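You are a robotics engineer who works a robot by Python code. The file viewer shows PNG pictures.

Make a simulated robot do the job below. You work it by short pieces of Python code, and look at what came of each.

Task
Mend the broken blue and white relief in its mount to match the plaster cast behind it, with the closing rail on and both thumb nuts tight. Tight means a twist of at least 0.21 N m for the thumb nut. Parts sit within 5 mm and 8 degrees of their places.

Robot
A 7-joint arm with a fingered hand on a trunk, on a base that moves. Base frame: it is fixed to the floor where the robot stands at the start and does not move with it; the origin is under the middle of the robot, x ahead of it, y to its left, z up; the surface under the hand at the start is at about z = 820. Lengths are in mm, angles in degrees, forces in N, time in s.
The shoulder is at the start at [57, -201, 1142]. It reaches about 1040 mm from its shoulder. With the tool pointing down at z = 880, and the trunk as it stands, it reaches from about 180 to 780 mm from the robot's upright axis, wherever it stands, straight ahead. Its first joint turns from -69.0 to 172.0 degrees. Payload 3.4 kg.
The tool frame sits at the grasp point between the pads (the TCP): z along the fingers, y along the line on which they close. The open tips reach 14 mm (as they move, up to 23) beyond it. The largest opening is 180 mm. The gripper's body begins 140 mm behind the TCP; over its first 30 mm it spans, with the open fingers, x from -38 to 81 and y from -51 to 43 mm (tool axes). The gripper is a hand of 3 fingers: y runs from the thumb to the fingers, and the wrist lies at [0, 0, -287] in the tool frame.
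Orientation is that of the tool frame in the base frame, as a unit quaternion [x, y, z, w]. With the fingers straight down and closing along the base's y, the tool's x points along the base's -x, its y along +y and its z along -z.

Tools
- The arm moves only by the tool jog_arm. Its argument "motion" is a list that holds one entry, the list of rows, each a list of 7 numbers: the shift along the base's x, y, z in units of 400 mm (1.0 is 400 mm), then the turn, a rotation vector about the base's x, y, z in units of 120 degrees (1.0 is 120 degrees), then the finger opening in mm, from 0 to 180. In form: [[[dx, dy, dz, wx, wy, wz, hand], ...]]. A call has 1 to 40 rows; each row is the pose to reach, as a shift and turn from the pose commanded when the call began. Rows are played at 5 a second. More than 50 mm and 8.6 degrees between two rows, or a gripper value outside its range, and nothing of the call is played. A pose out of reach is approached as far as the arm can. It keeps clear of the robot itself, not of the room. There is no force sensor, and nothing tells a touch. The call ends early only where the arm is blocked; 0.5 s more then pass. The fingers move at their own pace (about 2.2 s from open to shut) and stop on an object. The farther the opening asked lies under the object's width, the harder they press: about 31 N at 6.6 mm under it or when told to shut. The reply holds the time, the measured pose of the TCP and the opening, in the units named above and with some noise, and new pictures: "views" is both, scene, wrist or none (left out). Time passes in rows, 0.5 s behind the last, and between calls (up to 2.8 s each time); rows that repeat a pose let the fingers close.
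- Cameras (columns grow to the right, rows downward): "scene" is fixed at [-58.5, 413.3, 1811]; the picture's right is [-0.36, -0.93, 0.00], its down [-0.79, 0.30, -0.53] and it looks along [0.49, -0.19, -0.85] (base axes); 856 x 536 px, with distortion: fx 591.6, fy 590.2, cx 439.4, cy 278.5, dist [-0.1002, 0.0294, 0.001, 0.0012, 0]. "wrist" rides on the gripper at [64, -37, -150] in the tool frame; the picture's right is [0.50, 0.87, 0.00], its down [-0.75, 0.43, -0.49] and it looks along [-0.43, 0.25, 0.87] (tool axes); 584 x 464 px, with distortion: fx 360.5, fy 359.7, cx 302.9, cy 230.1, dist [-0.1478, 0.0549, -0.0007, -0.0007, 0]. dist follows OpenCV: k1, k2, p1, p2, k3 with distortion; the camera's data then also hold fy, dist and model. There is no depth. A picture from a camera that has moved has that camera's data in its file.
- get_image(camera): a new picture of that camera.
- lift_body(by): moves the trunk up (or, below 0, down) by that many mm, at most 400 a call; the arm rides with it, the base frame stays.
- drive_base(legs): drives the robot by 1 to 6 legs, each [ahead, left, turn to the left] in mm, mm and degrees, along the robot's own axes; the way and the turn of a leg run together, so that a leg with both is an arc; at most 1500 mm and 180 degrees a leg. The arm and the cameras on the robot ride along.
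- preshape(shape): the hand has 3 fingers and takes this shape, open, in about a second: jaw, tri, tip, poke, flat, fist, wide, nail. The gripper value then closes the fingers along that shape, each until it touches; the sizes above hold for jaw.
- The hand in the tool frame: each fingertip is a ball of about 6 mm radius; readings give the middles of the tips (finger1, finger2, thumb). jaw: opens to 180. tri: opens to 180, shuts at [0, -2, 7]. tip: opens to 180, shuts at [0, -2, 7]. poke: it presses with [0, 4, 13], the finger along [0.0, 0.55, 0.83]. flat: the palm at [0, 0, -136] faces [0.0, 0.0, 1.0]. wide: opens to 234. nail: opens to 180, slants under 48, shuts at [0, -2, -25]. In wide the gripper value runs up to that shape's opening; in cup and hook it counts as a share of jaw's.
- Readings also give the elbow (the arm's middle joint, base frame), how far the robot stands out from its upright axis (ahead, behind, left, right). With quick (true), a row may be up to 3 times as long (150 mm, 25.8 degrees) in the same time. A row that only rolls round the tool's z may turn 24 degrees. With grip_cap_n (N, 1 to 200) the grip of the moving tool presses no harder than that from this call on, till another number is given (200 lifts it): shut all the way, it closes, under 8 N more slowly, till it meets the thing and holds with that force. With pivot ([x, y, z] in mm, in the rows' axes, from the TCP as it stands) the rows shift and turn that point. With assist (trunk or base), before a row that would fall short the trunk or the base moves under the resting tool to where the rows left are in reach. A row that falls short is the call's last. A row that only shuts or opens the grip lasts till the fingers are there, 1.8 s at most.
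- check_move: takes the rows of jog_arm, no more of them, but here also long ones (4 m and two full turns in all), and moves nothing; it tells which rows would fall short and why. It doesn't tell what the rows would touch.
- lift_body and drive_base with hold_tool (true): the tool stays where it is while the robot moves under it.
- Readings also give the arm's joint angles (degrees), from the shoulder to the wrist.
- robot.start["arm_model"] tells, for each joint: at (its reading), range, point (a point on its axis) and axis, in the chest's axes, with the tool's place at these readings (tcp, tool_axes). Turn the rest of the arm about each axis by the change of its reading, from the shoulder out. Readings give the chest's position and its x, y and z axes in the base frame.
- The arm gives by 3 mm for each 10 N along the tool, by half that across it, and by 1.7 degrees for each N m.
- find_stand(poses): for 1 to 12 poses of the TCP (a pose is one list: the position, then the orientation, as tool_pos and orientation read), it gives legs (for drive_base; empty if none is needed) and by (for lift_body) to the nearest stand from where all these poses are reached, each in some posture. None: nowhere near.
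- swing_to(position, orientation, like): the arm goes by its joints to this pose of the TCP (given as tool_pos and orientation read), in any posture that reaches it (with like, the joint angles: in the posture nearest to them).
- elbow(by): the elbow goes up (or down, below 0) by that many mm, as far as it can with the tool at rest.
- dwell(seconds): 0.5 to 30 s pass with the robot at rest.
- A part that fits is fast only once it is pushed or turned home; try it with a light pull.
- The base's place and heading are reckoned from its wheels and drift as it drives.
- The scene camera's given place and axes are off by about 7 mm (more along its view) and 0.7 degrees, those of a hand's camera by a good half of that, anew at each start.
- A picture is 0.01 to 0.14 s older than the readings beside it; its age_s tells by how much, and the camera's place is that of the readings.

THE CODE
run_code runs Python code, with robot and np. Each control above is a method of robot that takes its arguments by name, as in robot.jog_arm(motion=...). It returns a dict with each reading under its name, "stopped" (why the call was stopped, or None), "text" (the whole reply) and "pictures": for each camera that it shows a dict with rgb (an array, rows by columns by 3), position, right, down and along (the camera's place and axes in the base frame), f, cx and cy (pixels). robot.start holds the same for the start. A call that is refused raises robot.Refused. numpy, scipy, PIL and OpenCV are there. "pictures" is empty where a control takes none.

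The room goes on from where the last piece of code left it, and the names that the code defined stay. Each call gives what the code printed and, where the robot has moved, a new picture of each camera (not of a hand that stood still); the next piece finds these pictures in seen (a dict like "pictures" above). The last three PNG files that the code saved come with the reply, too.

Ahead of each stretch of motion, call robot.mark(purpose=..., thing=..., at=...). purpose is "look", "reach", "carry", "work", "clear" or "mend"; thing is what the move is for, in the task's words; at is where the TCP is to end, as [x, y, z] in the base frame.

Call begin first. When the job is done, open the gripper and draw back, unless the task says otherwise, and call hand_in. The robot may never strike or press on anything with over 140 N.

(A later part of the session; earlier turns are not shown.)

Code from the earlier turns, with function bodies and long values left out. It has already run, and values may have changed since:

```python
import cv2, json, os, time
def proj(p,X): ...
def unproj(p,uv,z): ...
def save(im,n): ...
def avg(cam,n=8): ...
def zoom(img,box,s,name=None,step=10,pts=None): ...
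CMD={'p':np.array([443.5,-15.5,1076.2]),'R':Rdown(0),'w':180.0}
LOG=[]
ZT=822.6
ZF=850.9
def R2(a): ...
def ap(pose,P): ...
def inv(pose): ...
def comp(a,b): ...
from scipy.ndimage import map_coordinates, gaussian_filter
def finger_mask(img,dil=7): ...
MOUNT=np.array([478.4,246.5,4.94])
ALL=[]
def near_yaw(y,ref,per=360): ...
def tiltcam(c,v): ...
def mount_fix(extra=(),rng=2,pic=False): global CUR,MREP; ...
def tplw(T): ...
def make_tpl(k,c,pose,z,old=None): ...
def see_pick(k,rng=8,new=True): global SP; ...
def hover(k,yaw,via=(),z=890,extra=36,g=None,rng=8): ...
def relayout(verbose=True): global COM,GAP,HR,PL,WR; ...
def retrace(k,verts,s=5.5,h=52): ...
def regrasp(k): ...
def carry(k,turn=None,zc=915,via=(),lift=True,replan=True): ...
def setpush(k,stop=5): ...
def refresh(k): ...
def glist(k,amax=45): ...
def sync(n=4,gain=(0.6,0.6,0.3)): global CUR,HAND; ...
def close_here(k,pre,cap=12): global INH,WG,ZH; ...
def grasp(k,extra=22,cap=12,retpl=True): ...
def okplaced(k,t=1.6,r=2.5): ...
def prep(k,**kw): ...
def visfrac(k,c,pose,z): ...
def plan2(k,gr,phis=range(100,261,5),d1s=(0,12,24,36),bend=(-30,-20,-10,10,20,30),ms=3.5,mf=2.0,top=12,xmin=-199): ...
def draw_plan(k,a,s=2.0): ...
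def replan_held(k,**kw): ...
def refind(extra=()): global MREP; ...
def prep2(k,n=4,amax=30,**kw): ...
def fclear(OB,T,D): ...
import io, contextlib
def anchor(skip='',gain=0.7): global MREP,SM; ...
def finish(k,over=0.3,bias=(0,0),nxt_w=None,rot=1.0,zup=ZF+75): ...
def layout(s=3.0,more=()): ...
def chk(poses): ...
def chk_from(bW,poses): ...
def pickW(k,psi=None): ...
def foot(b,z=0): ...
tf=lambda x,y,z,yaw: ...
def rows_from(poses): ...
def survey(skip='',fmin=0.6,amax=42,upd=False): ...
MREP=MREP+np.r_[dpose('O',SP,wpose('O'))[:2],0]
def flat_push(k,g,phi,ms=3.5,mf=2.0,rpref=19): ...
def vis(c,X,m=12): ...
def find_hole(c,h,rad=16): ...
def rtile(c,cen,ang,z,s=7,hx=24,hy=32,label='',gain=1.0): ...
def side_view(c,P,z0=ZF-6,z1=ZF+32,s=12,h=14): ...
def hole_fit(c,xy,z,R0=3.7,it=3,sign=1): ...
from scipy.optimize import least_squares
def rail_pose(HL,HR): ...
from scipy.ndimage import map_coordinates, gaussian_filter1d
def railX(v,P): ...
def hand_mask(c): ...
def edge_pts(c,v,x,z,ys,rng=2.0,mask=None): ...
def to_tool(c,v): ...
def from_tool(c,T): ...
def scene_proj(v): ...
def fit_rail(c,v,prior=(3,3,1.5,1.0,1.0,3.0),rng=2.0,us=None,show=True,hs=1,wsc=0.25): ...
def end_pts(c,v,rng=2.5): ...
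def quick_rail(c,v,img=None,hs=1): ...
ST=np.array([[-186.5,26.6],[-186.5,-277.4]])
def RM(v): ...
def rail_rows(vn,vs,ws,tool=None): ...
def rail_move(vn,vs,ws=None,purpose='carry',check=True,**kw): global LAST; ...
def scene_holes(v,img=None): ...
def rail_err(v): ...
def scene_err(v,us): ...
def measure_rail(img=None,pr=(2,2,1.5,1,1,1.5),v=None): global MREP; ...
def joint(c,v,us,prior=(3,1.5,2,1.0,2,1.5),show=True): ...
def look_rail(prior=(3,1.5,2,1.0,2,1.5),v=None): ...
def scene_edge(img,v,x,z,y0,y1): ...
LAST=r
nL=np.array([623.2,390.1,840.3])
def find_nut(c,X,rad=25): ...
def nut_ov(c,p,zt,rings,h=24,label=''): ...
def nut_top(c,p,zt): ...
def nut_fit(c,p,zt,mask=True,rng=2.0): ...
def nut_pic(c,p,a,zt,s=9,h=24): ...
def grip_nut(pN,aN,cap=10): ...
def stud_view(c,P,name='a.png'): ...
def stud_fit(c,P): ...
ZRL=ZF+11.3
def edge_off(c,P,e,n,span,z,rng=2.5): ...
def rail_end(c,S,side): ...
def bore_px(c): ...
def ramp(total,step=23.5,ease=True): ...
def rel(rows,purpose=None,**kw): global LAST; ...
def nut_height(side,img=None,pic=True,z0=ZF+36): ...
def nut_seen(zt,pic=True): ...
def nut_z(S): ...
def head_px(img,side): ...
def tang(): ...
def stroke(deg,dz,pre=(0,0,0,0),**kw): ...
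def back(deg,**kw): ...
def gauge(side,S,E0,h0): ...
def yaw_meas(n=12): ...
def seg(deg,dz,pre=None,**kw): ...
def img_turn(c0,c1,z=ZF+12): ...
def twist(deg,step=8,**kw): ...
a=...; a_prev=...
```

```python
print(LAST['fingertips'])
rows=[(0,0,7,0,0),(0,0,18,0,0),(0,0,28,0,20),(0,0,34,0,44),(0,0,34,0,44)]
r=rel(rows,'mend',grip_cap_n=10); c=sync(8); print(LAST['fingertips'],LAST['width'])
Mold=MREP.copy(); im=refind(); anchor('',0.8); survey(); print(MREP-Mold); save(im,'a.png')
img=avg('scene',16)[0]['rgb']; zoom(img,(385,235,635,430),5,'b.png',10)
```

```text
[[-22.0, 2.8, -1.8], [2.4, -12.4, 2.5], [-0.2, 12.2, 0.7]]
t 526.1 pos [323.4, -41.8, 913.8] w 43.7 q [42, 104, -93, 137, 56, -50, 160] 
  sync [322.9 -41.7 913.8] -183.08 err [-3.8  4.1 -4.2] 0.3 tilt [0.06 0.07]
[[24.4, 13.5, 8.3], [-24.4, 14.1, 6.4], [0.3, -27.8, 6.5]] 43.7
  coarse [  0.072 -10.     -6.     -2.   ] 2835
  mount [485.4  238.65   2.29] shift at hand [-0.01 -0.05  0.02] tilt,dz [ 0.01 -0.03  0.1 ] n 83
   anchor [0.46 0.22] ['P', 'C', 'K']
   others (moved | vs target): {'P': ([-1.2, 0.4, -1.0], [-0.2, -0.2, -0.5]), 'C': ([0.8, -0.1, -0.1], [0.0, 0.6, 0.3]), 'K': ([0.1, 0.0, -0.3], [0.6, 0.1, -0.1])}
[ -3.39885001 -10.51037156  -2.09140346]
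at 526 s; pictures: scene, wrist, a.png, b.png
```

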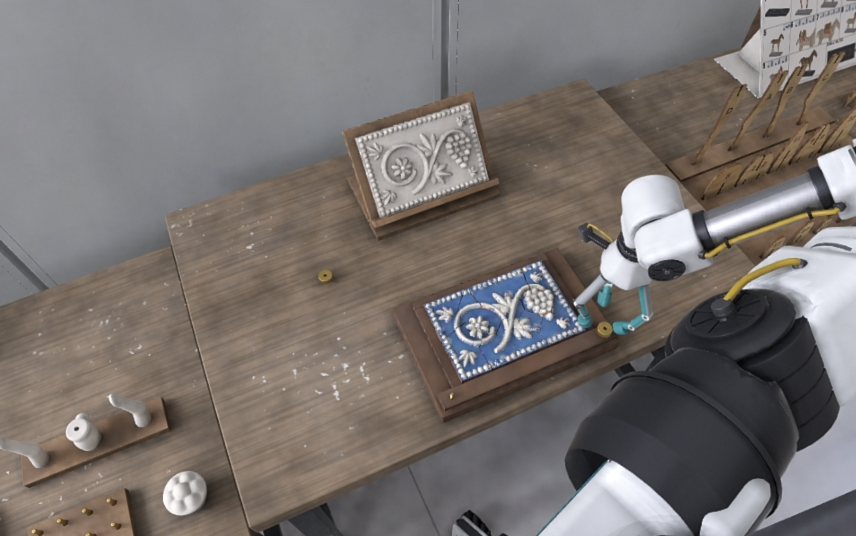

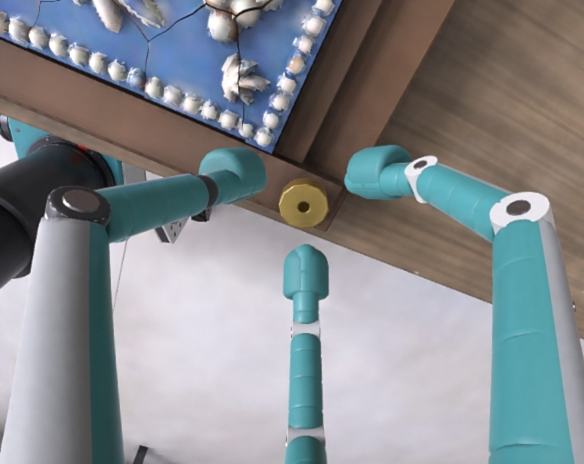

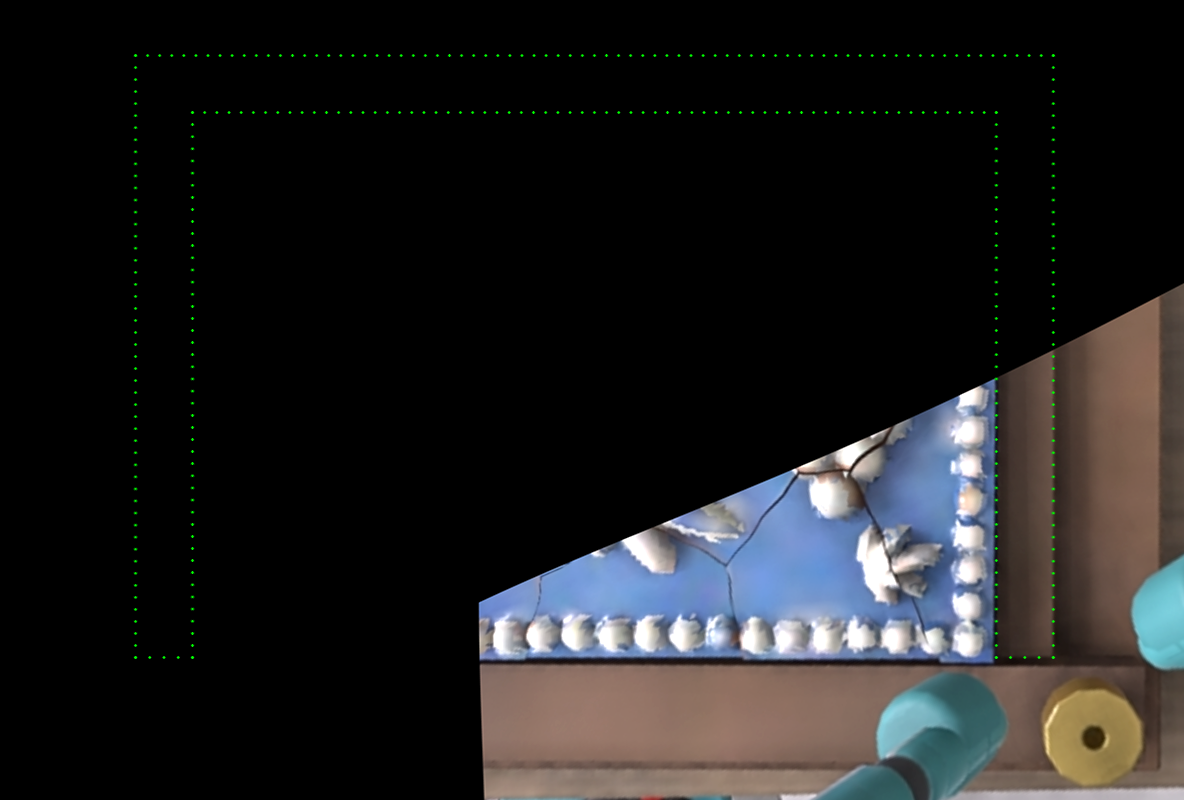

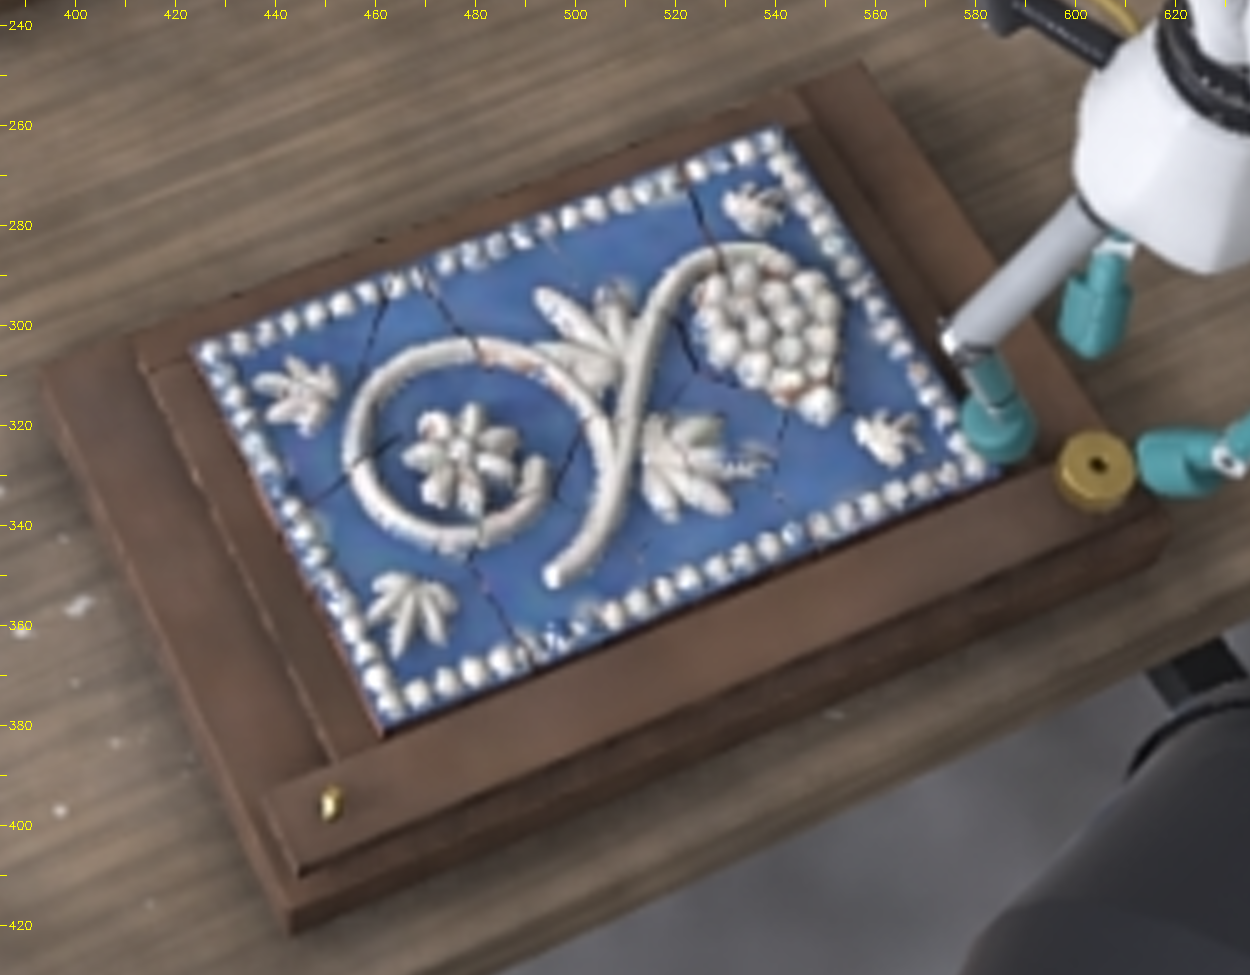

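```python
ims=[]
for c_ in ALL[-5:-2]:
    print(c_['tips'],c_['tool'][0].round(1)); ims.append(zoom(c_['rgb'],(207,130,407,330),2.4,None,0))
save(np.hstack(ims),'a.png')
for r in LOG[-12:]: print(r['time_s'],r['fingertips'],r['width'],r['tool_pos'])
```

```text
[[16.7, 7.5, 7.5], [-12.0, 11.1, 5.9], [-0.6, -16.8, 5.4]] [324.7 -43.  879.7]
[[15.0, 6.6, 5.8], [-11.2, 10.0, 6.5], [-0.5, -16.1, 6.3]] [324.6 -43.5 879.5]
[[14.5, 9.6, 6.4], [-8.2, -13.3, -0.7], [0.0, -13.0, 4.7]] [323.2 -39.  879.7]
500.9 [[14.8, 9.5, 7.1], [-15.1, 9.6, 7.2], [0.7, -17.1, 5.6]] 24.0 [323.7, -40.7, 882.5]
505.7 [[21.4, 12.6, 8.0], [-22.1, 13.9, 7.0], [-0.1, -25.9, 8.1]] 36.8 [324.5, -40.2, 881.7]
508.1 [[15.1, 9.2, 7.0], [-13.8, 6.6, 6.5], [0.1, -15.1, 6.5]] 20.5 [326.5, -42.4, 880.8]
509.8 [[15.3, 9.0, 7.1], [-13.2, 8.7, 7.3], [-0.3, -13.6, 5.8]] 21.2 [324.1, -44.0, 881.0]
511.8 [[15.3, 9.0, 7.1], [-13.0, 8.0, 6.2], [-0.2, -15.1, 7.0]] 21.3 [322.3, -41.3, 880.1]
516.5 [[22.0, 13.1, 8.0], [-22.1, 12.3, 7.2], [0.0, -24.4, 6.7]] 37.6 [322.6, -41.4, 879.5]
519.1 [[13.8, 8.6, 6.7], [-13.1, 10.0, 5.9], [-0.2, -15.9, 5.4]] 23.9 [325.7, -42.3, 880.6]
520.9 [[16.7, 7.5, 7.5], [-12.0, 11.1, 5.9], [-0.6, -16.8, 5.4]] 24.5 [325.3, -43.4, 878.8]
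522.1 [[15.0, 6.6, 5.8], [-11.2, 10.0, 6.5], [-0.5, -16.1, 6.3]] 24.5 [324.8, -43.7, 878.8]
523.3 [[14.5, 9.6, 6.4], [-8.2, -13.3, -0.7], [0.0, -13.0, 4.7]] 21.9 [322.0, -39.0, 878.7]
524.7 [[-22.0, 2.8, -1.8], [2.4, -12.4, 2.5], [-0.2, 12.2, 0.7]] 0.0 [326.8, -45.4, 884.6]
526.1 [[24.4, 13.5, 8.3], [-24.4, 14.1, 6.4], [0.3, -27.8, 6.5]] 43.7 [323.4, -41.8, 913.8]
at 526 s; pictures: a.png
```

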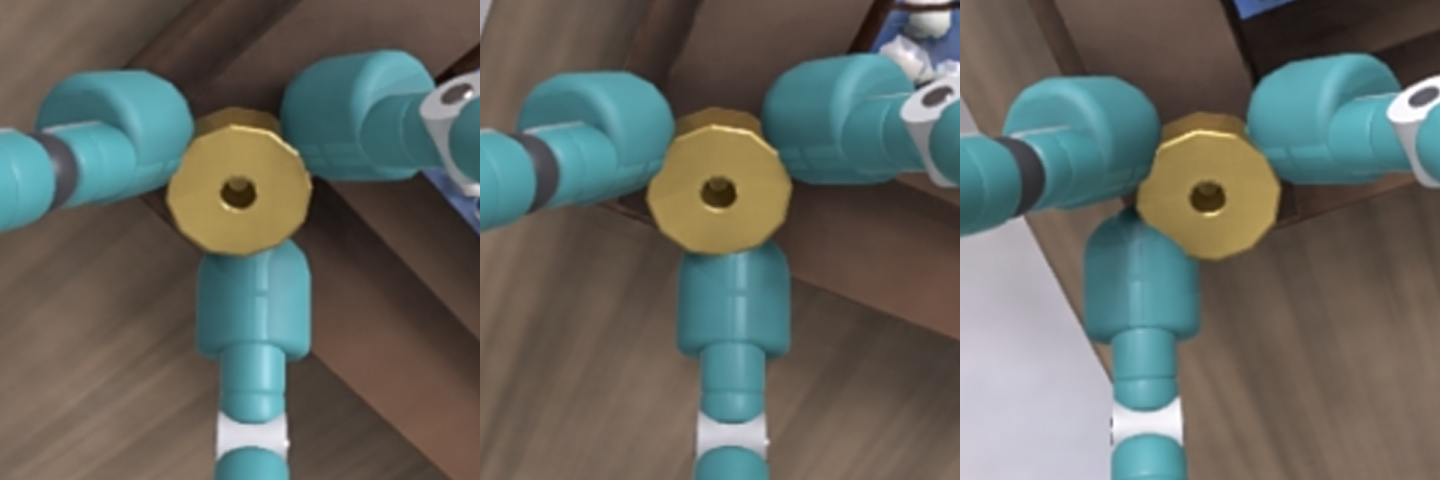

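```python
def side_nut(c,p,z0,s=14,h=18,H=(-8,28)):
    d=c['position'][:2]-p; e=np.array([-d[1],d[0]])/np.linalg.norm(d); a=(np.arange(int(2*h*s))-h*s)/s; z=z0+H[1]-np.arange(int((H[1]-H[0])*s))/s
    Z,A=np.meshgrid(z,a,indexing='ij'); X=np.concatenate([p+A[...,None]*e,Z[...,None]],-1); uv=proj(c,X).astype(np.float32); t=cv2.remap(c['rgb'],uv[...,0],uv[...,1],cv2.INTER_CUBIC); t=(255*(t/255.)**0.7).astype(np.uint8)
    for zz in range(-5,28,1): y=int((H[1]-zz)*s); cv2.line(t,(0,y),(14 if zz%5==0 else 6,y),(255,255,0),1); zz%5==0 and cv2.putText(t,str(zz),(16,y+4),0,0.45,(255,255,0),1)
    print('  slope',round((c['position'][2]-z0-8)/np.linalg.norm(d),3),'dist',round(np.linalg.norm(d))); return t
ims=[]
for i in (107,108,109):
    c=ALL[i]; g=c['rgb'].astype(float).sum(2); u=proj(c,np.r_[ap(comp(np.array([489.6,246.7,4.35]),inv(MOUNT)),nL[:2]),ZT+17][None])[0]; j0,i0=int(u[0]),int(u[1]); w=g[i0-20:i0+20,j0-25:j0+25]>690
    if i0>452: print(i,'at border'); continue
    from scipy.ndimage import binary_fill_holes
    w=binary_fill_holes(w); Y,X_=np.nonzero(w); ut=np.array([j0-25+X_.mean(),i0-20+Y.mean()]); p=unproj(c,ut,ZT+17)[:2]; print(i,ut.round(1),p.round(1)); ims.append(side_nut(c,p,ZT))
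save(np.hstack(ims),'a.png')
# triangulate the right nut's top on the table from the hover, the grip and the scene pictures
cs=[c_ for c_ in ALL if abs(c_['tool'][0][0]-703.5)<3 and abs(c_['tool'][0][1]+183)<3]
for z in (14,16,18):
    print(z,[(lambda r:(r[0].round(2).tolist(),round(nut_fit.r,2)))(nut_fit(c_,nut_top(c_,np.array([704.,-182.8]),ZT+z),ZT+z)) for c_ in cs])
```

```text
107 [201.5 433. ] [636.6 390. ]
  slope 0.587 dist 307
108 at border
109 [202.8 441.6] [636.4 388.6]
  slope 0.551 dist 307
14 [([703.26, -181.63], np.float64(13.6)), ([702.3, -180.9], np.float64(13.62))]
16 [([703.76, -182.22], np.float64(13.45)), ([702.96, -181.65], np.float64(13.44))]
18 [([704.27, -182.81], np.float64(13.31)), ([703.62, -182.39], np.float64(13.27))]
at 526 s; pictures: a.png
```

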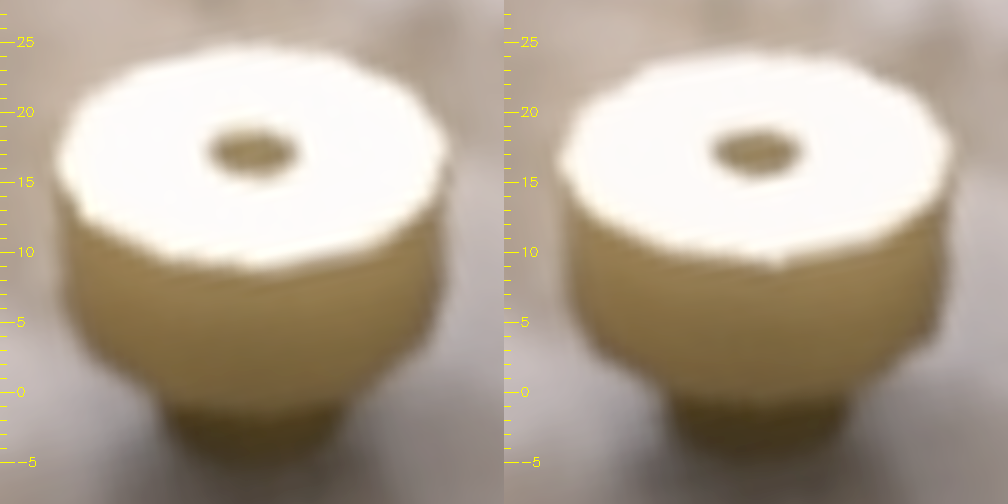

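```python
sRm=ap(MREP,ST[1]); pf=CUR['tool'][0]
for z in (28,30.5):
    p,a=nut_fit(CUR,nut_top(CUR,sRm,ZF+z),ZF+z); print(z,(p-sRm).round(2),round(a,1),round(nut_fit.r,2))
print(rail_end(CUR,sRm,-1))
p,a=nut_fit(CUR,nut_top(CUR,sRm,ZF+28.5),ZF+28.5); sRm=(p+sRm)/2
yt=near_yaw(a,CMD['yaw']+322,30); dy=yt-CMD['yaw']; d=np.r_[sRm,ZF+29.3]-CMD['p']; print(dy,d)
fs=ramp(dy); n=len(fs); rows=[(d[0]*min(1,(i+1)/6),d[1]*min(1,(i+1)/6),d[2]*np.clip((i-4)/(n-5),0,1),dy*f,44 if i<8 else 38) for i,f in enumerate(fs)]
r=rel(rows,'mend',quick=True); sync(8); print(LAST['joint angles'])
h,p,a=gauge(1,sRm,(-0.4,-0.3),28)
```

```text
28 [-0.9  -0.63] 5.1 13.57
30.5 [ 0.15 -0.11] 5.2 13.38
{'far': (-1.05, 12, 0.06), 'near': (-1.0, 1, 0.0), 'end': (0.2, 3, 0.07)}
308.27296402814505 [-12.66586225  -4.28768223 -33.56561557]
t 529.6 pos [313.4, -46.3, 880.0] w 37.4 q [4, 103, -66, 133, 46, -39, -138] 
  sync [313.3 -46.5 880.2] 125.43 err [ 3.  -0.8 -0.1] 0.4 tilt [-0.03  0.01]
[3.8, 102.8, -66.2, 133.4, 45.9, -38.9, -137.5]
  nut - tcp [-2.67  0.96] along view 2.83 sideways 0.24 flat 5.4 vs fingers 0.0 r 13.68 n 104 bore [ 0.01 -0.04]
   {'far': (0.47, 8, 0.04), 'near': (-1.78, 8, 0.07), 'end': (nan, 0, 0)} head px [604.06 328.47] 188 top by wrist 26.48
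at 530 s; pictures: scene, wrist, a.png
```

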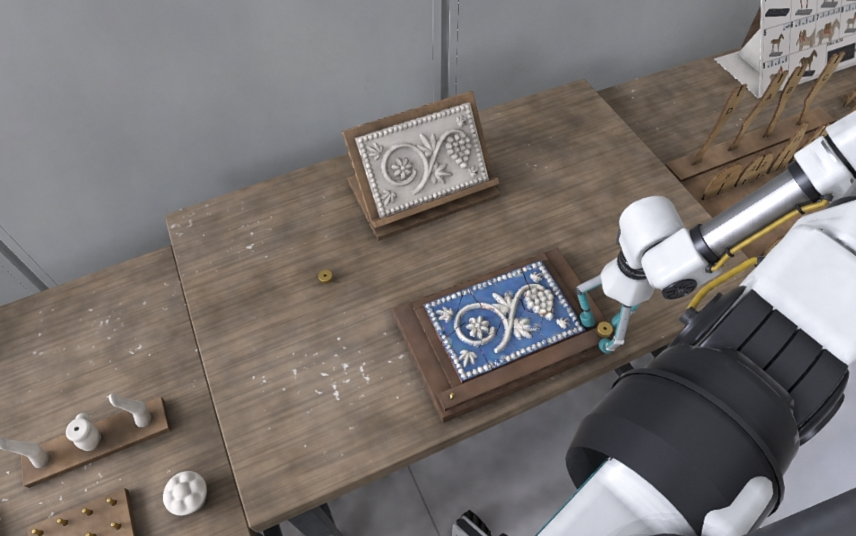

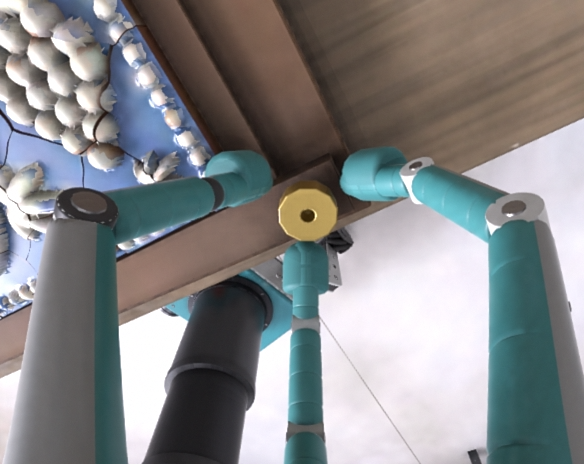

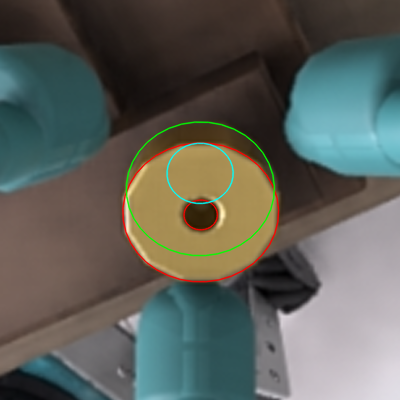

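```python
print(LAST['elbow'],LAST['chest position'],LAST['trunk travel left (down, up)'])
mount_fix(); S2=ap(MREP,ST[1]); print(S2,sRm,CUR['tool'][0]); print(rail_end(CUR,S2,-1))
save(rtile(CUR,S2,MREP[2],ZRL,10,34,55,gain=1.2),'a.png')
for z in (26,28,30):
    p,a=nut_fit(CUR,nut_top(CUR,S2,ZF+z),ZF+z); print(z,(p-S2).round(2),round(a,1),round(nut_fit.r,2))
```

```text
[179.3, -222.1, 1460.3] [-54.5, 303.2, 1403.1] [-506.0, 36.0]
  mount [486.92 238.17   2.12] shift at hand [ 0.21 -0.21 -0.17] tilt,dz [-0.03 -0.03  0.13] n 108
[310.81092806 -45.94087045] [310.25221584 -46.00578581] [313.26557742 -46.49707664 880.17710289]
{'far': (-0.1, 8, 0.04), 'near': (-2.2, 3, 0.85), 'end': (nan, 0, 0)}
26 [-1.19  0.83] 5.3 13.86
28 [-0.27  0.42] 5.5 13.69
30 [0.65 0.03] 5.4 13.51
at 530 s; pictures: a.png
```

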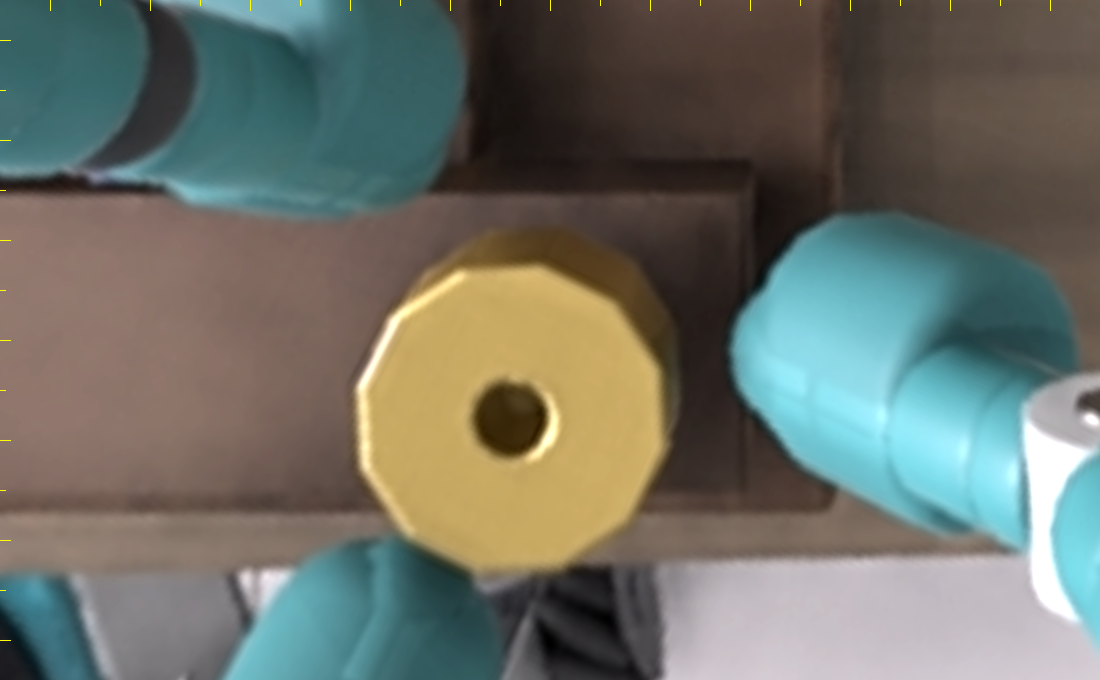

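```python
WT=[20.0]
def tipstate(n=1):
    T=np.array(LAST['fingertips']); a0=np.radians([30,150,270]); E=np.c_[np.cos(a0),np.sin(a0)]; rad=(T[:,:2]*E).sum(1); lat=T[:,1]*E[:,0]-T[:,0]*E[:,1]; return rad.round(1),lat.round(1),T[:,2]
YR=[0.0,0.0]   # commanded and measured yaw at the last free reading
def tstep(deg,step=15,pre=None,dz=0,**kw):
    x,y,z,a_=pre or (0,0,0,0); n=int(np.ceil(abs(deg)/step)); w=WT[0]
    rows=([(x,y,z,a_,36),(x,y,z,a_,w),(x,y,z,a_,w)] if pre else [])+[(x,y,z+dz*(i+1)/n,a_-deg*(i+1)/n,w) for i in range(n)]
    r=rel(rows,'work',**kw); YR[0]+=a_-deg; ym=yaw_meas(24); sync(6); rad,lat,tz=tipstate()
    with contextlib.redirect_stdout(io.StringIO()): p,a=nut_seen(CUR['tool'][0][2]-1.0)
    print('  rad',rad,'lat',lat,lat.mean().round(1),'z',tz,'w',LAST['width'],'J7',LAST['joint angles'][6],'wrist lag',round(ym-YR[1]-YR[0],2),'flat',round(a,1),'n',nut_fit.n); return lat,a,r['stopped']
YR[:]=[0.0,yaw_meas(24)]; a=5.4
for i in range(4):
    a_prev=a; lat,a,st=tstep(40,20,pre=(-2.3,0.6,0.9,0) if i==0 else None,dz=-0.1,grip_cap_n=12); fb=(a-a_prev+40+5)%30-5; print('   nut fell behind (mod 30)',round(fb,1))
    if abs(lat.mean())>2 or np.abs(lat).max()>4 or st or fb>5: break
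```

```text
t 531.8 pos [310.1, -45.9, 881.6] w 25.5 q [8, 102, -70, 134, 46, -40, -98] 
  sync [310.2 -46.1 881.2] 85.57 err [-1.3 -0.4  0.7] 0.2 tilt [-0.04  0.12]
  rad [17.5 13.7 18.5] lat [-3.5 -5.9  0. ] -3.1 z [5.7 6.3 6.4] w 25.5 J7 -98.1 wrist lag 0.1 flat 5.1 n 57
   nut fell behind (mod 30) 9.7
at 532 s; pictures: scene, wrist, a.png
```

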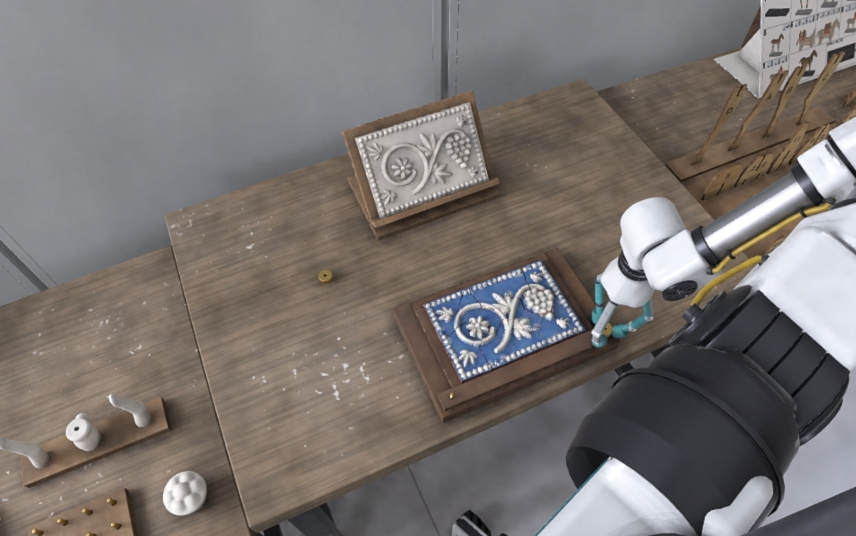

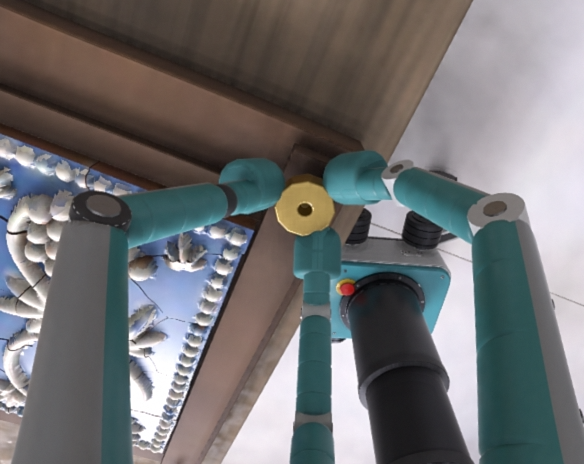

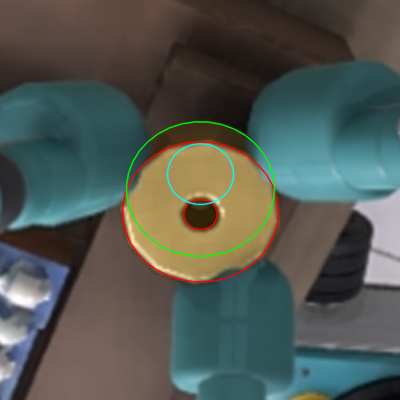

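```python
def springback(w=36):
    c0=dict(CUR); c0['rgb']=avg('wrist',12)[0]['rgb']; y0=yaw_meas(40); rel([(0,0,0,0,w)]*2,'work'); y1=yaw_meas(40); sync(12); q=img_turn(c0,CUR)
    print('  spring-back by readings',round(y1-y0,3),'by picture',round(q[2],3),'-> N m',round(-q[2]/1.7,3)); return q
q=springback(); print(tipstate()); p,a=nut_seen(ZF+29.2)
```

```text
t 533.4 pos [309.7, -45.7, 881.6] w 37.3 q [8, 102, -70, 134, 46, -40, -98] 
  sync [309.6 -46.1 881.3] 85.5 err [-0.9  0.1  0.5] -0.1 tilt [-0.07  0.24]
  hand moved x,y,turn,z [-0.453  0.093 -0.222  0.16 ] n 23117 rms 0.0205 of 0.1863
  spring-back by readings -0.218 by picture -0.222 -> N m 0.13
(array([24.1, 23.4, 23.8]), array([-0.3, -0.3, -0.5]), array([7.3, 7.6, 6.8]))
  nut - tcp [1.49 0.03] along view -0.62 sideways -1.36 flat 5.5 vs fingers 10.0 r 13.61 n 111 bore [ 0.03 -0.03]
at 533 s; pictures: scene, wrist, a.png
```

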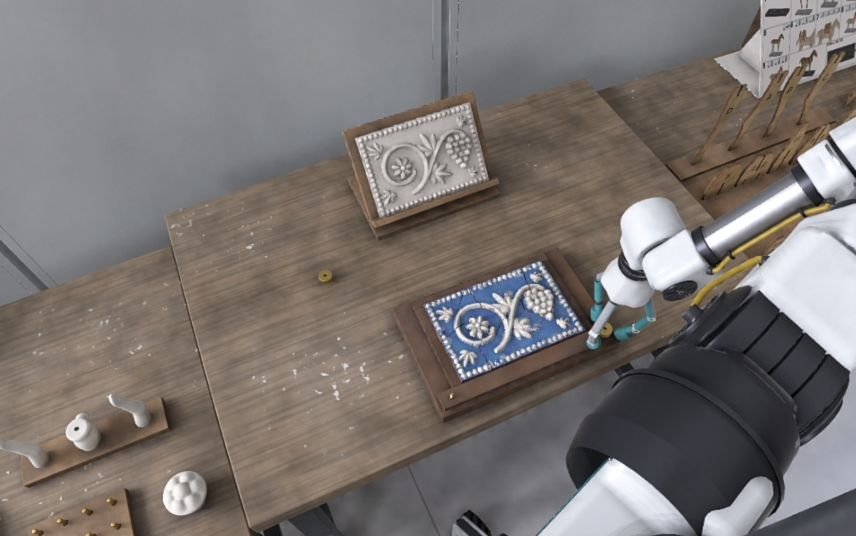

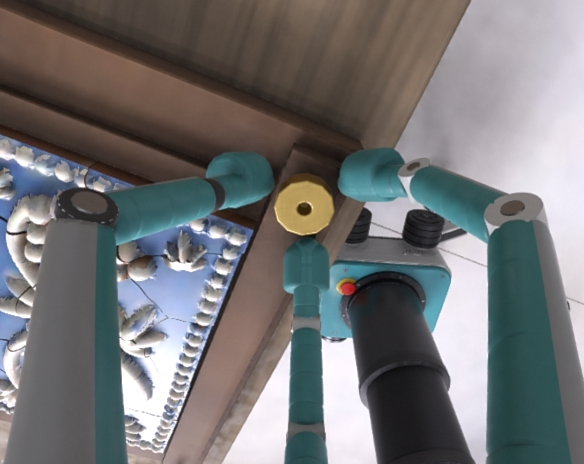

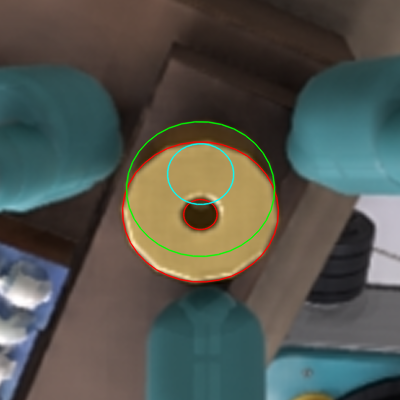

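```python
YR[:]=[0.0,yaw_meas(30)]; a_prev=a
lat,a,st=tstep(18,6,pre=(1.3,0,0,14),grip_cap_n=27); print('nut turned',round((a_prev-a+5)%30-5,1))
```

```text
t 535.8 pos [309.7, -43.8, 881.2] w 27.1 q [11, 102, -72, 134, 47, -40, -95] 
  sync [310.2 -45.1 881.1] 81.7 err [-1.2  1.7 -0.7] 0.3 tilt [-0.1   0.27]
  rad [18.  13.  16.7] lat [-4.3 -6.5 -0.3] -3.7 z [6.6 4.9 4.8] w 27.1 J7 -95.3 wrist lag 0.37 flat 4.8 n 53
nut turned 0.7
at 536 s; pictures: scene, wrist, a.png
```

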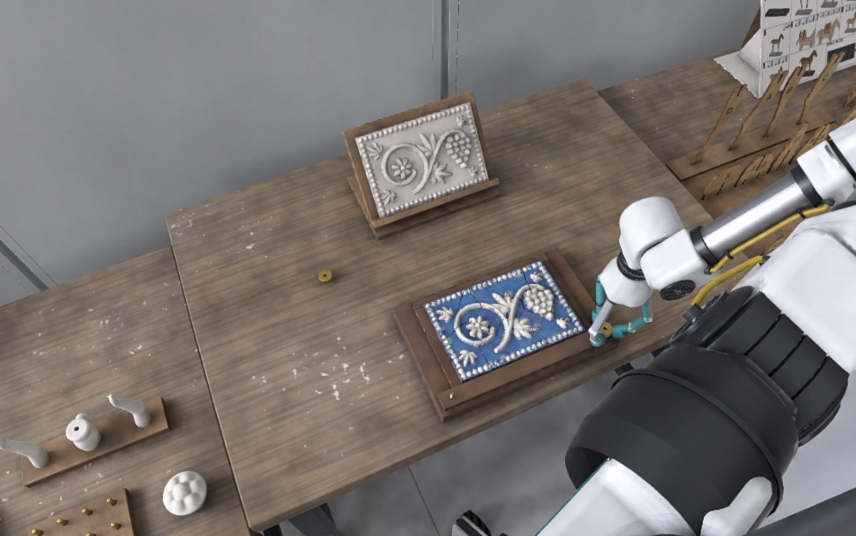

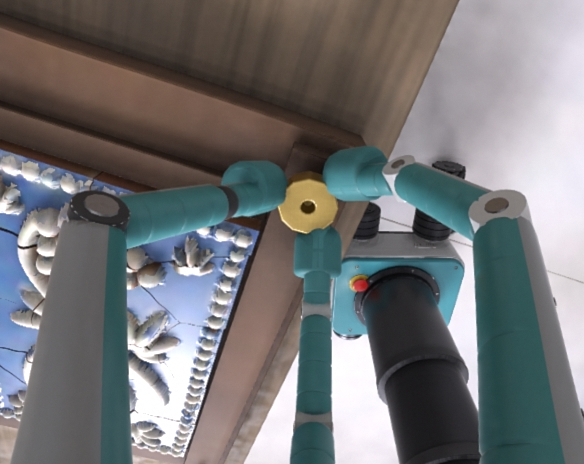

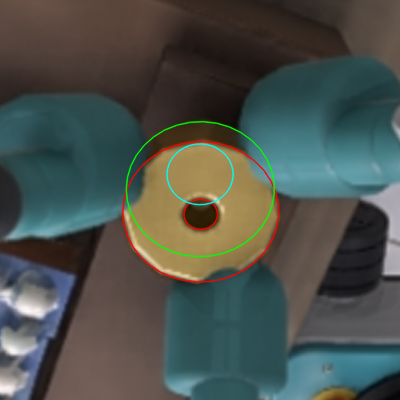

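```python
a_prev=a; lat,a,st=tstep(7,4); print('nut turned',round((a_prev-a+5)%30-5,1))
```

```text
t 537.1 pos [315.4, -54.1, 880.9] w 20.0 q [12, 103, -73, 134, 46, -41, -88] 
  sync [314.6 -54.4 881.2] 74.05 err [ 4.4 -9.3  0.3] -0.6 tilt [ 0.19 -0.46]
  rad [13.7 -1.1 10.7] lat [ 1.1 15.9  0.4] 5.8 z [ 6.1 -0.3  3.4] w 20.0 J7 -87.6 wrist lag -0.43 flat 5.3 n 43
nut turned -0.5
at 537 s; pictures: scene, wrist, a.png
```

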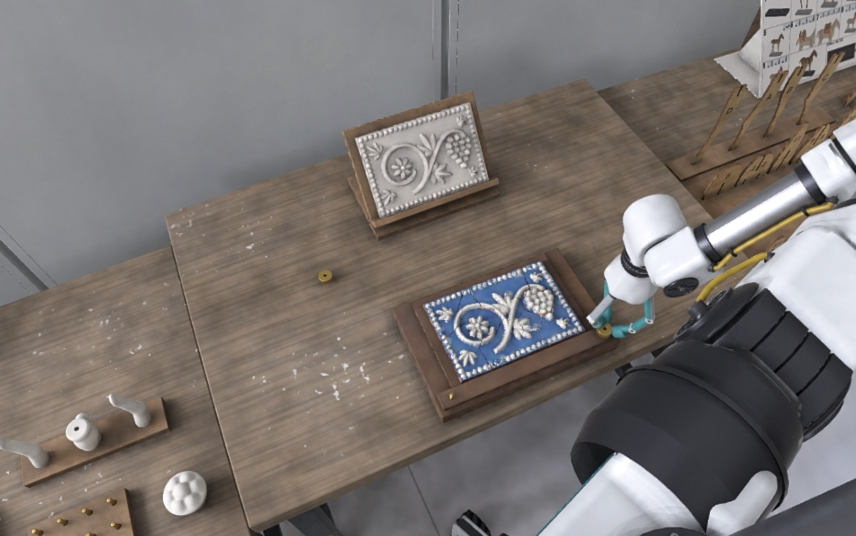

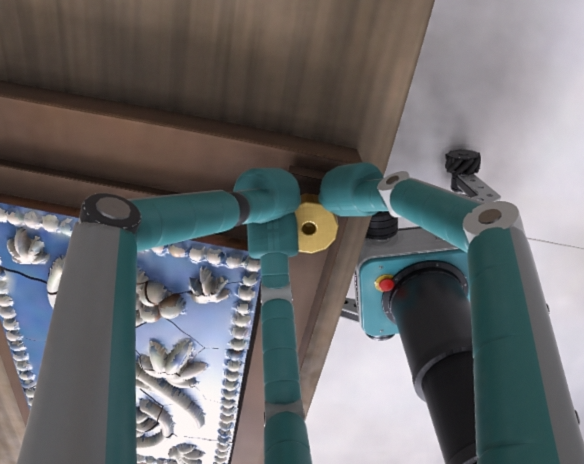

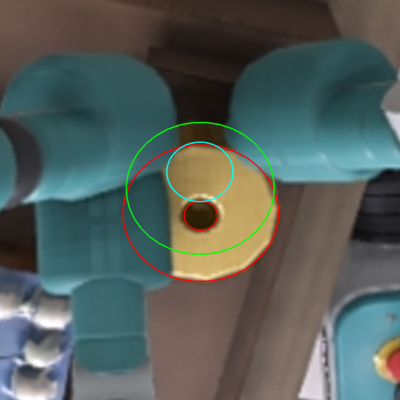

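```python
r=rel([(0,0,0,0,42)]*3,'mend',grip_cap_n=12); sync(8); print(tipstate(),LAST['width']); Mold=MREP.copy(); mount_fix(rng=4); print(MREP-Mold); p,a=nut_seen(ZF+29.2)
for r in LOG[-6:]: print(r['time_s'],r['fingertips'],r['width'],r['tool_pos'],r['chest position'])
```

```text
t 538.6 pos [311.2, -45.5, 882.3] w 43.2 q [11, 102, -73, 134, 47, -40, -88] 
  sync [310.9 -46.3 881.4] 74.24 err [-3.7  8.1  0.7] 0.3 tilt [-0.04  0.12]
(array([26.8, 27.4, 27.4]), array([ 0.1, -0.6, -0.6]), array([6.6, 6.8, 7.2])) 43.2
  mount [486.68 238.42   1.82] shift at hand [-1.72  1.16 -0.3 ] tilt,dz [-0.09 -0.1   0.67] n 187
[-0.24203649  0.25275108 -0.29775419]
  nut - tcp [-0.23  1.33] along view 1.34 sideways -0.1 flat 5.3 vs fingers -8.9 r 13.57 n 120 bore [ 0.06 -0.09]
529.6 [[21.1, 11.8, 7.1], [-21.6, 12.4, 7.4], [-0.3, -25.1, 6.5]] 37.4 [313.4, -46.3, 880.0] [-54.5, 303.2, 1403.1]
531.8 [[16.9, 5.7, 5.7], [-8.9, 12.0, 6.3], [0.0, -18.5, 6.4]] 25.5 [310.1, -45.9, 881.6] [-54.3, 302.8, 1403.1]
533.4 [[21.0, 11.8, 7.3], [-20.1, 11.9, 7.6], [-0.5, -23.8, 6.8]] 37.3 [309.7, -45.7, 881.6] [-54.7, 303.0, 1403.1]
535.8 [[17.7, 5.3, 6.6], [-8.0, 12.1, 4.9], [-0.3, -16.7, 4.8]] 27.1 [309.7, -43.8, 881.2] [-55.1, 304.3, 1403.3]
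537.1 [[11.3, 7.8, 6.1], [-7.0, -14.3, -0.3], [0.4, -10.7, 3.4]] 20.0 [315.4, -54.1, 880.9] [-53.3, 297.8, 1402.0]
538.6 [[23.2, 13.5, 6.6], [-23.4, 14.2, 6.8], [-0.6, -27.4, 7.2]] 43.2 [311.2, -45.5, 882.3] [-54.9, 303.0, 1404.0]
at 539 s; pictures: scene, wrist, a.png
```

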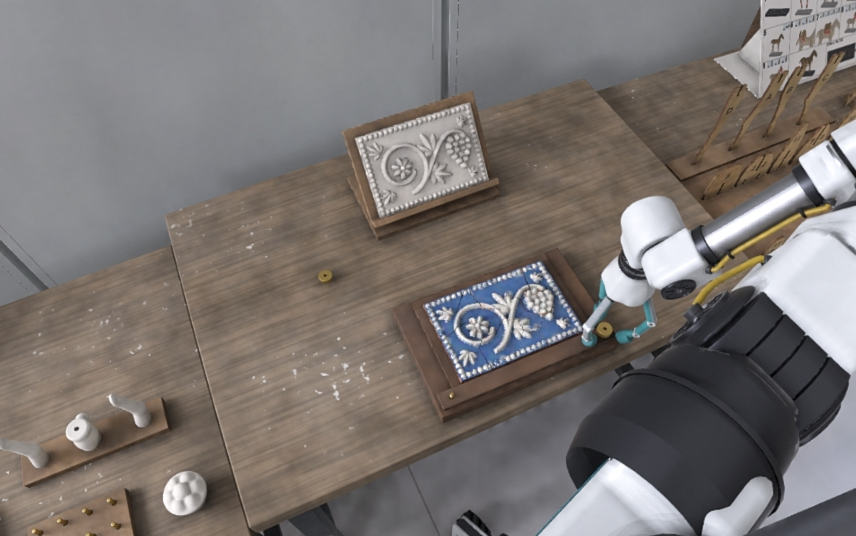

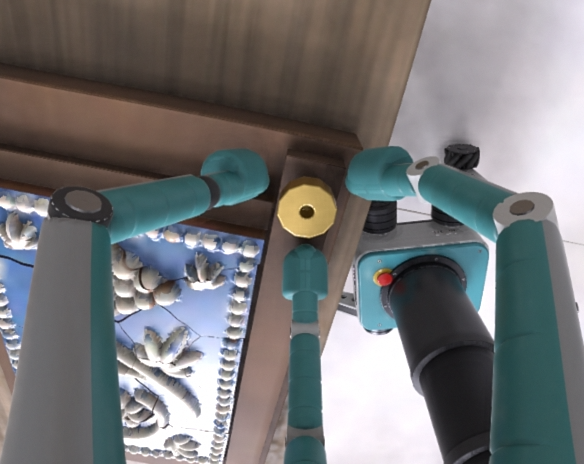

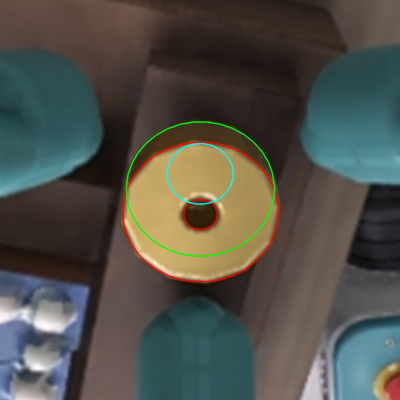

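```python
YR[:]=[0.0,yaw_meas(40)]; a_prev=a; dz=ZF+25.9-CUR['tool'][0][2]
rel([(-0.2,1.1,dz*0.7,0,38),(-0.2,1.1,dz,0,36)],'work'); sync(6); YR[:]=[0.0,yaw_meas(40)]; p,a=nut_seen(ZF+29.2); print(CUR['tool'][0][2]-ZF); d=np.clip(p-CUR['tool'][0][:2],-1.5,1.5)*0.6
lat,a,st=tstep(14,5,pre=(d[0],d[1],0,0),grip_cap_n=30); print('nut turned',round((a_prev-a+5)%30-5,1))
```

```text
t 539.6 pos [310.3, -44.3, 876.5] w 33.2 q [11, 102, -73, 134, 46, -41, -88] 
  sync [310.6 -45.1 877. ] 74.31 err [-0.1  0.3  0.5] 0.1 tilt [-0.04  0.2 ]
  nut - tcp [ 0.16 -0.1 ] along view -0.14 sideways -0.13 flat 5.5 vs fingers -8.8 r 13.54 n 101 bore [ 0.01 -0.05]
26.051086298001678
t 541.8 pos [311.5, -45.8, 876.0] w 25.9 q [12, 101, -74, 133, 46, -41, -74] 
  sync [311.1 -45.6 876.6] 60.51 err [ 0.6 -0.8 -1.1] 0.3 tilt [0.11 0.23]
  rad [17.2 14.9 15.3] lat [-3.5 -4.2  0.2] -2.5 z [5.8 5.8 5.3] w 25.9 J7 -73.9 wrist lag 0.27 flat 5.5 n 55
nut turned -0.2
at 542 s; pictures: scene, wrist, a.png
```

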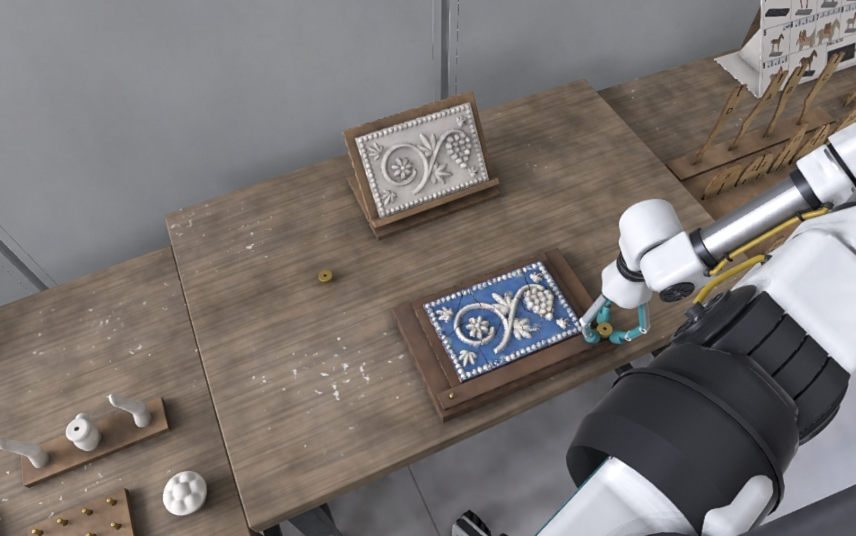

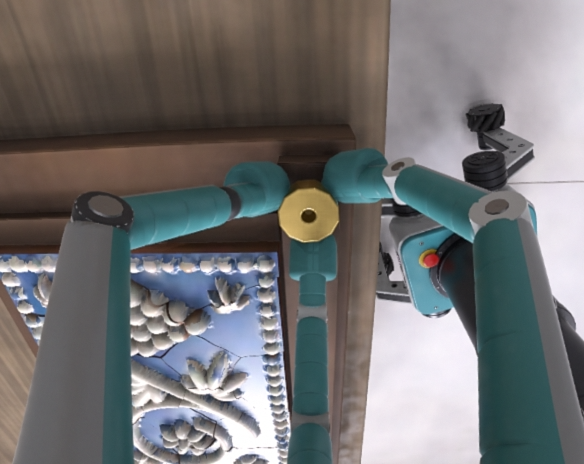

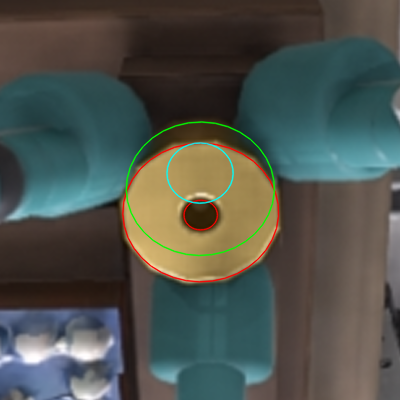

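```python
for i in range(2):
    a_prev=a; lat,a,st=tstep(6,3); print('nut turned',round((a_prev-a+5)%30-5,1))
    if min(tipstate()[2])<3.8 or np.abs(lat).max()>8.5: break
```

```text
t 542.8 pos [311.2, -46.3, 876.2] w 25.9 q [13, 101, -74, 134, 46, -41, -69] 
  sync [311.1 -46.  876.5] 55.11 err [-0.1 -0.7 -0.3] 0.6 tilt [-0.04  0.11]
  rad [16.8 16.6 15.3] lat [-3.  -3.5  0.2] -2.1 z [6.3 6.2 5.3] w 25.9 J7 -68.6 wrist lag 0.78 flat 5.2 n 57
nut turned 0.3
t 543.8 pos [316.6, -40.7, 879.6] w 15.3 q [14, 101, -74, 134, 46, -42, -62] 
  sync [317.1 -39.3 880. ] 48.47 err [6.  6.7 3.4] -0.6 tilt [0.36 0.41]
  rad [-6.8 12.4 14.9] lat [12.5 10.4 -0.2] 7.6 z [-1.9  6.5  6.8] w 15.3 J7 -62.1 wrist lag 0.01 flat 24.8 n 54
nut turned 10.4
at 544 s; pictures: scene, wrist, a.png
```

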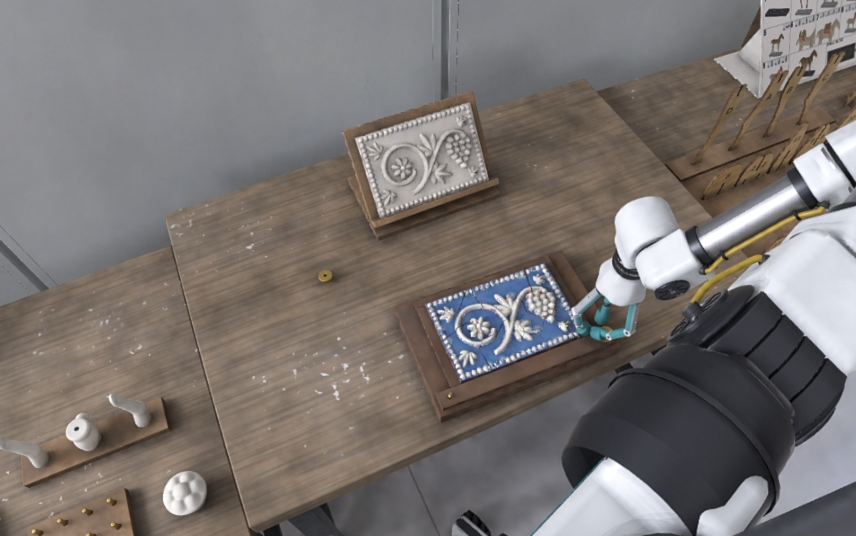

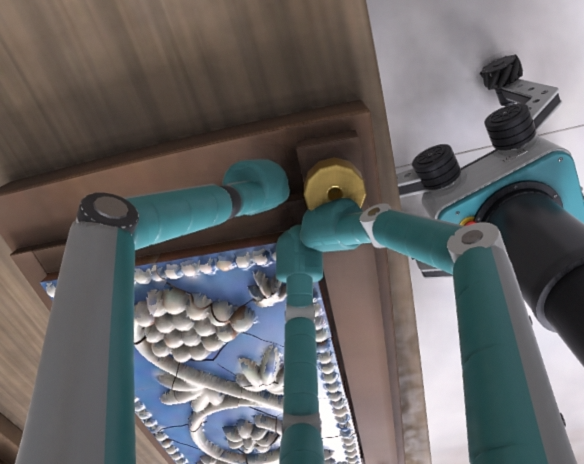

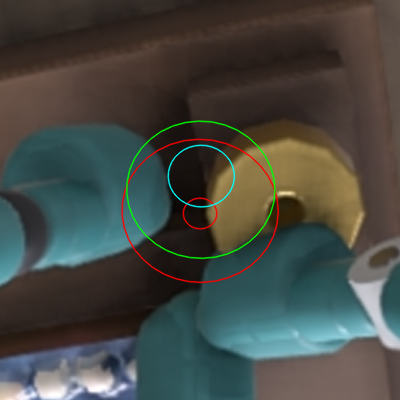

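```python
r=rel([(0,0,5,0,22),(0,0,14,0,34),(0,0,28,0,44),(0,0,40,0,48),(0,0,44,0,48)],'clear',grip_cap_n=10); c=sync(8); print(tipstate(),LAST['width'])
Mold=MREP.copy(); im=refind(); anchor('',0.8); survey(); print(MREP-Mold); save(im,'a.png')
S2=ap(MREP,ST[1]); p,a=nut_fit(CUR,nut_top(CUR,S2,ZF+29.2),ZF+29.2); print(p-S2,a,'flat in the mount',(a-MREP[2])%30,'before',(5.4-1.82)%30,nut_fit.r)
img=avg('scene',16)[0]['rgb']; zoom(img,(385,235,635,430),5,'b.png',10)
```

```text
t 545.7 pos [311.7, -43.8, 921.3] w 48.8 q [14, 108, -72, 139, 52, -42, -65] 
  sync [311.4 -44.4 923.4] 48.45 err [-5.7 -5.1 -2. ] -0.0 tilt [-0.05 -0.01]
(array([32.4, 31.4, 30.2]), array([-1.1, -0.7,  0. ]), array([6.7, 7.3, 7.1])) 48.8
  coarse [  0.135 -26.    -26.     -1.   ] 5355
  mount [464.48 201.01  -1.94] shift at hand [ 0.   -0.59 -0.09] tilt,dz [-0.18  0.12 -1.06] n 345
   anchor [0.58 0.94] ['P', 'C', 'K']
   others (moved | vs target): {'P': ([-0.5, 0.9, -0.4], [0.5, 0.3, 0.1]), 'C': ([1.6, 0.1, 0.4], [0.8, 0.8, 0.9]), 'K': ([0.1, 0.4, -0.1], [0.6, 0.5, 0.2])}
[-21.58226895 -36.48774616  -3.76479832]
[-0.24514049 -0.50673942] 1.8983873080753213 flat in the mount 3.840873444863309 before 3.58 13.552149911915357
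at 546 s; pictures: scene, wrist, a.png, b.png
```

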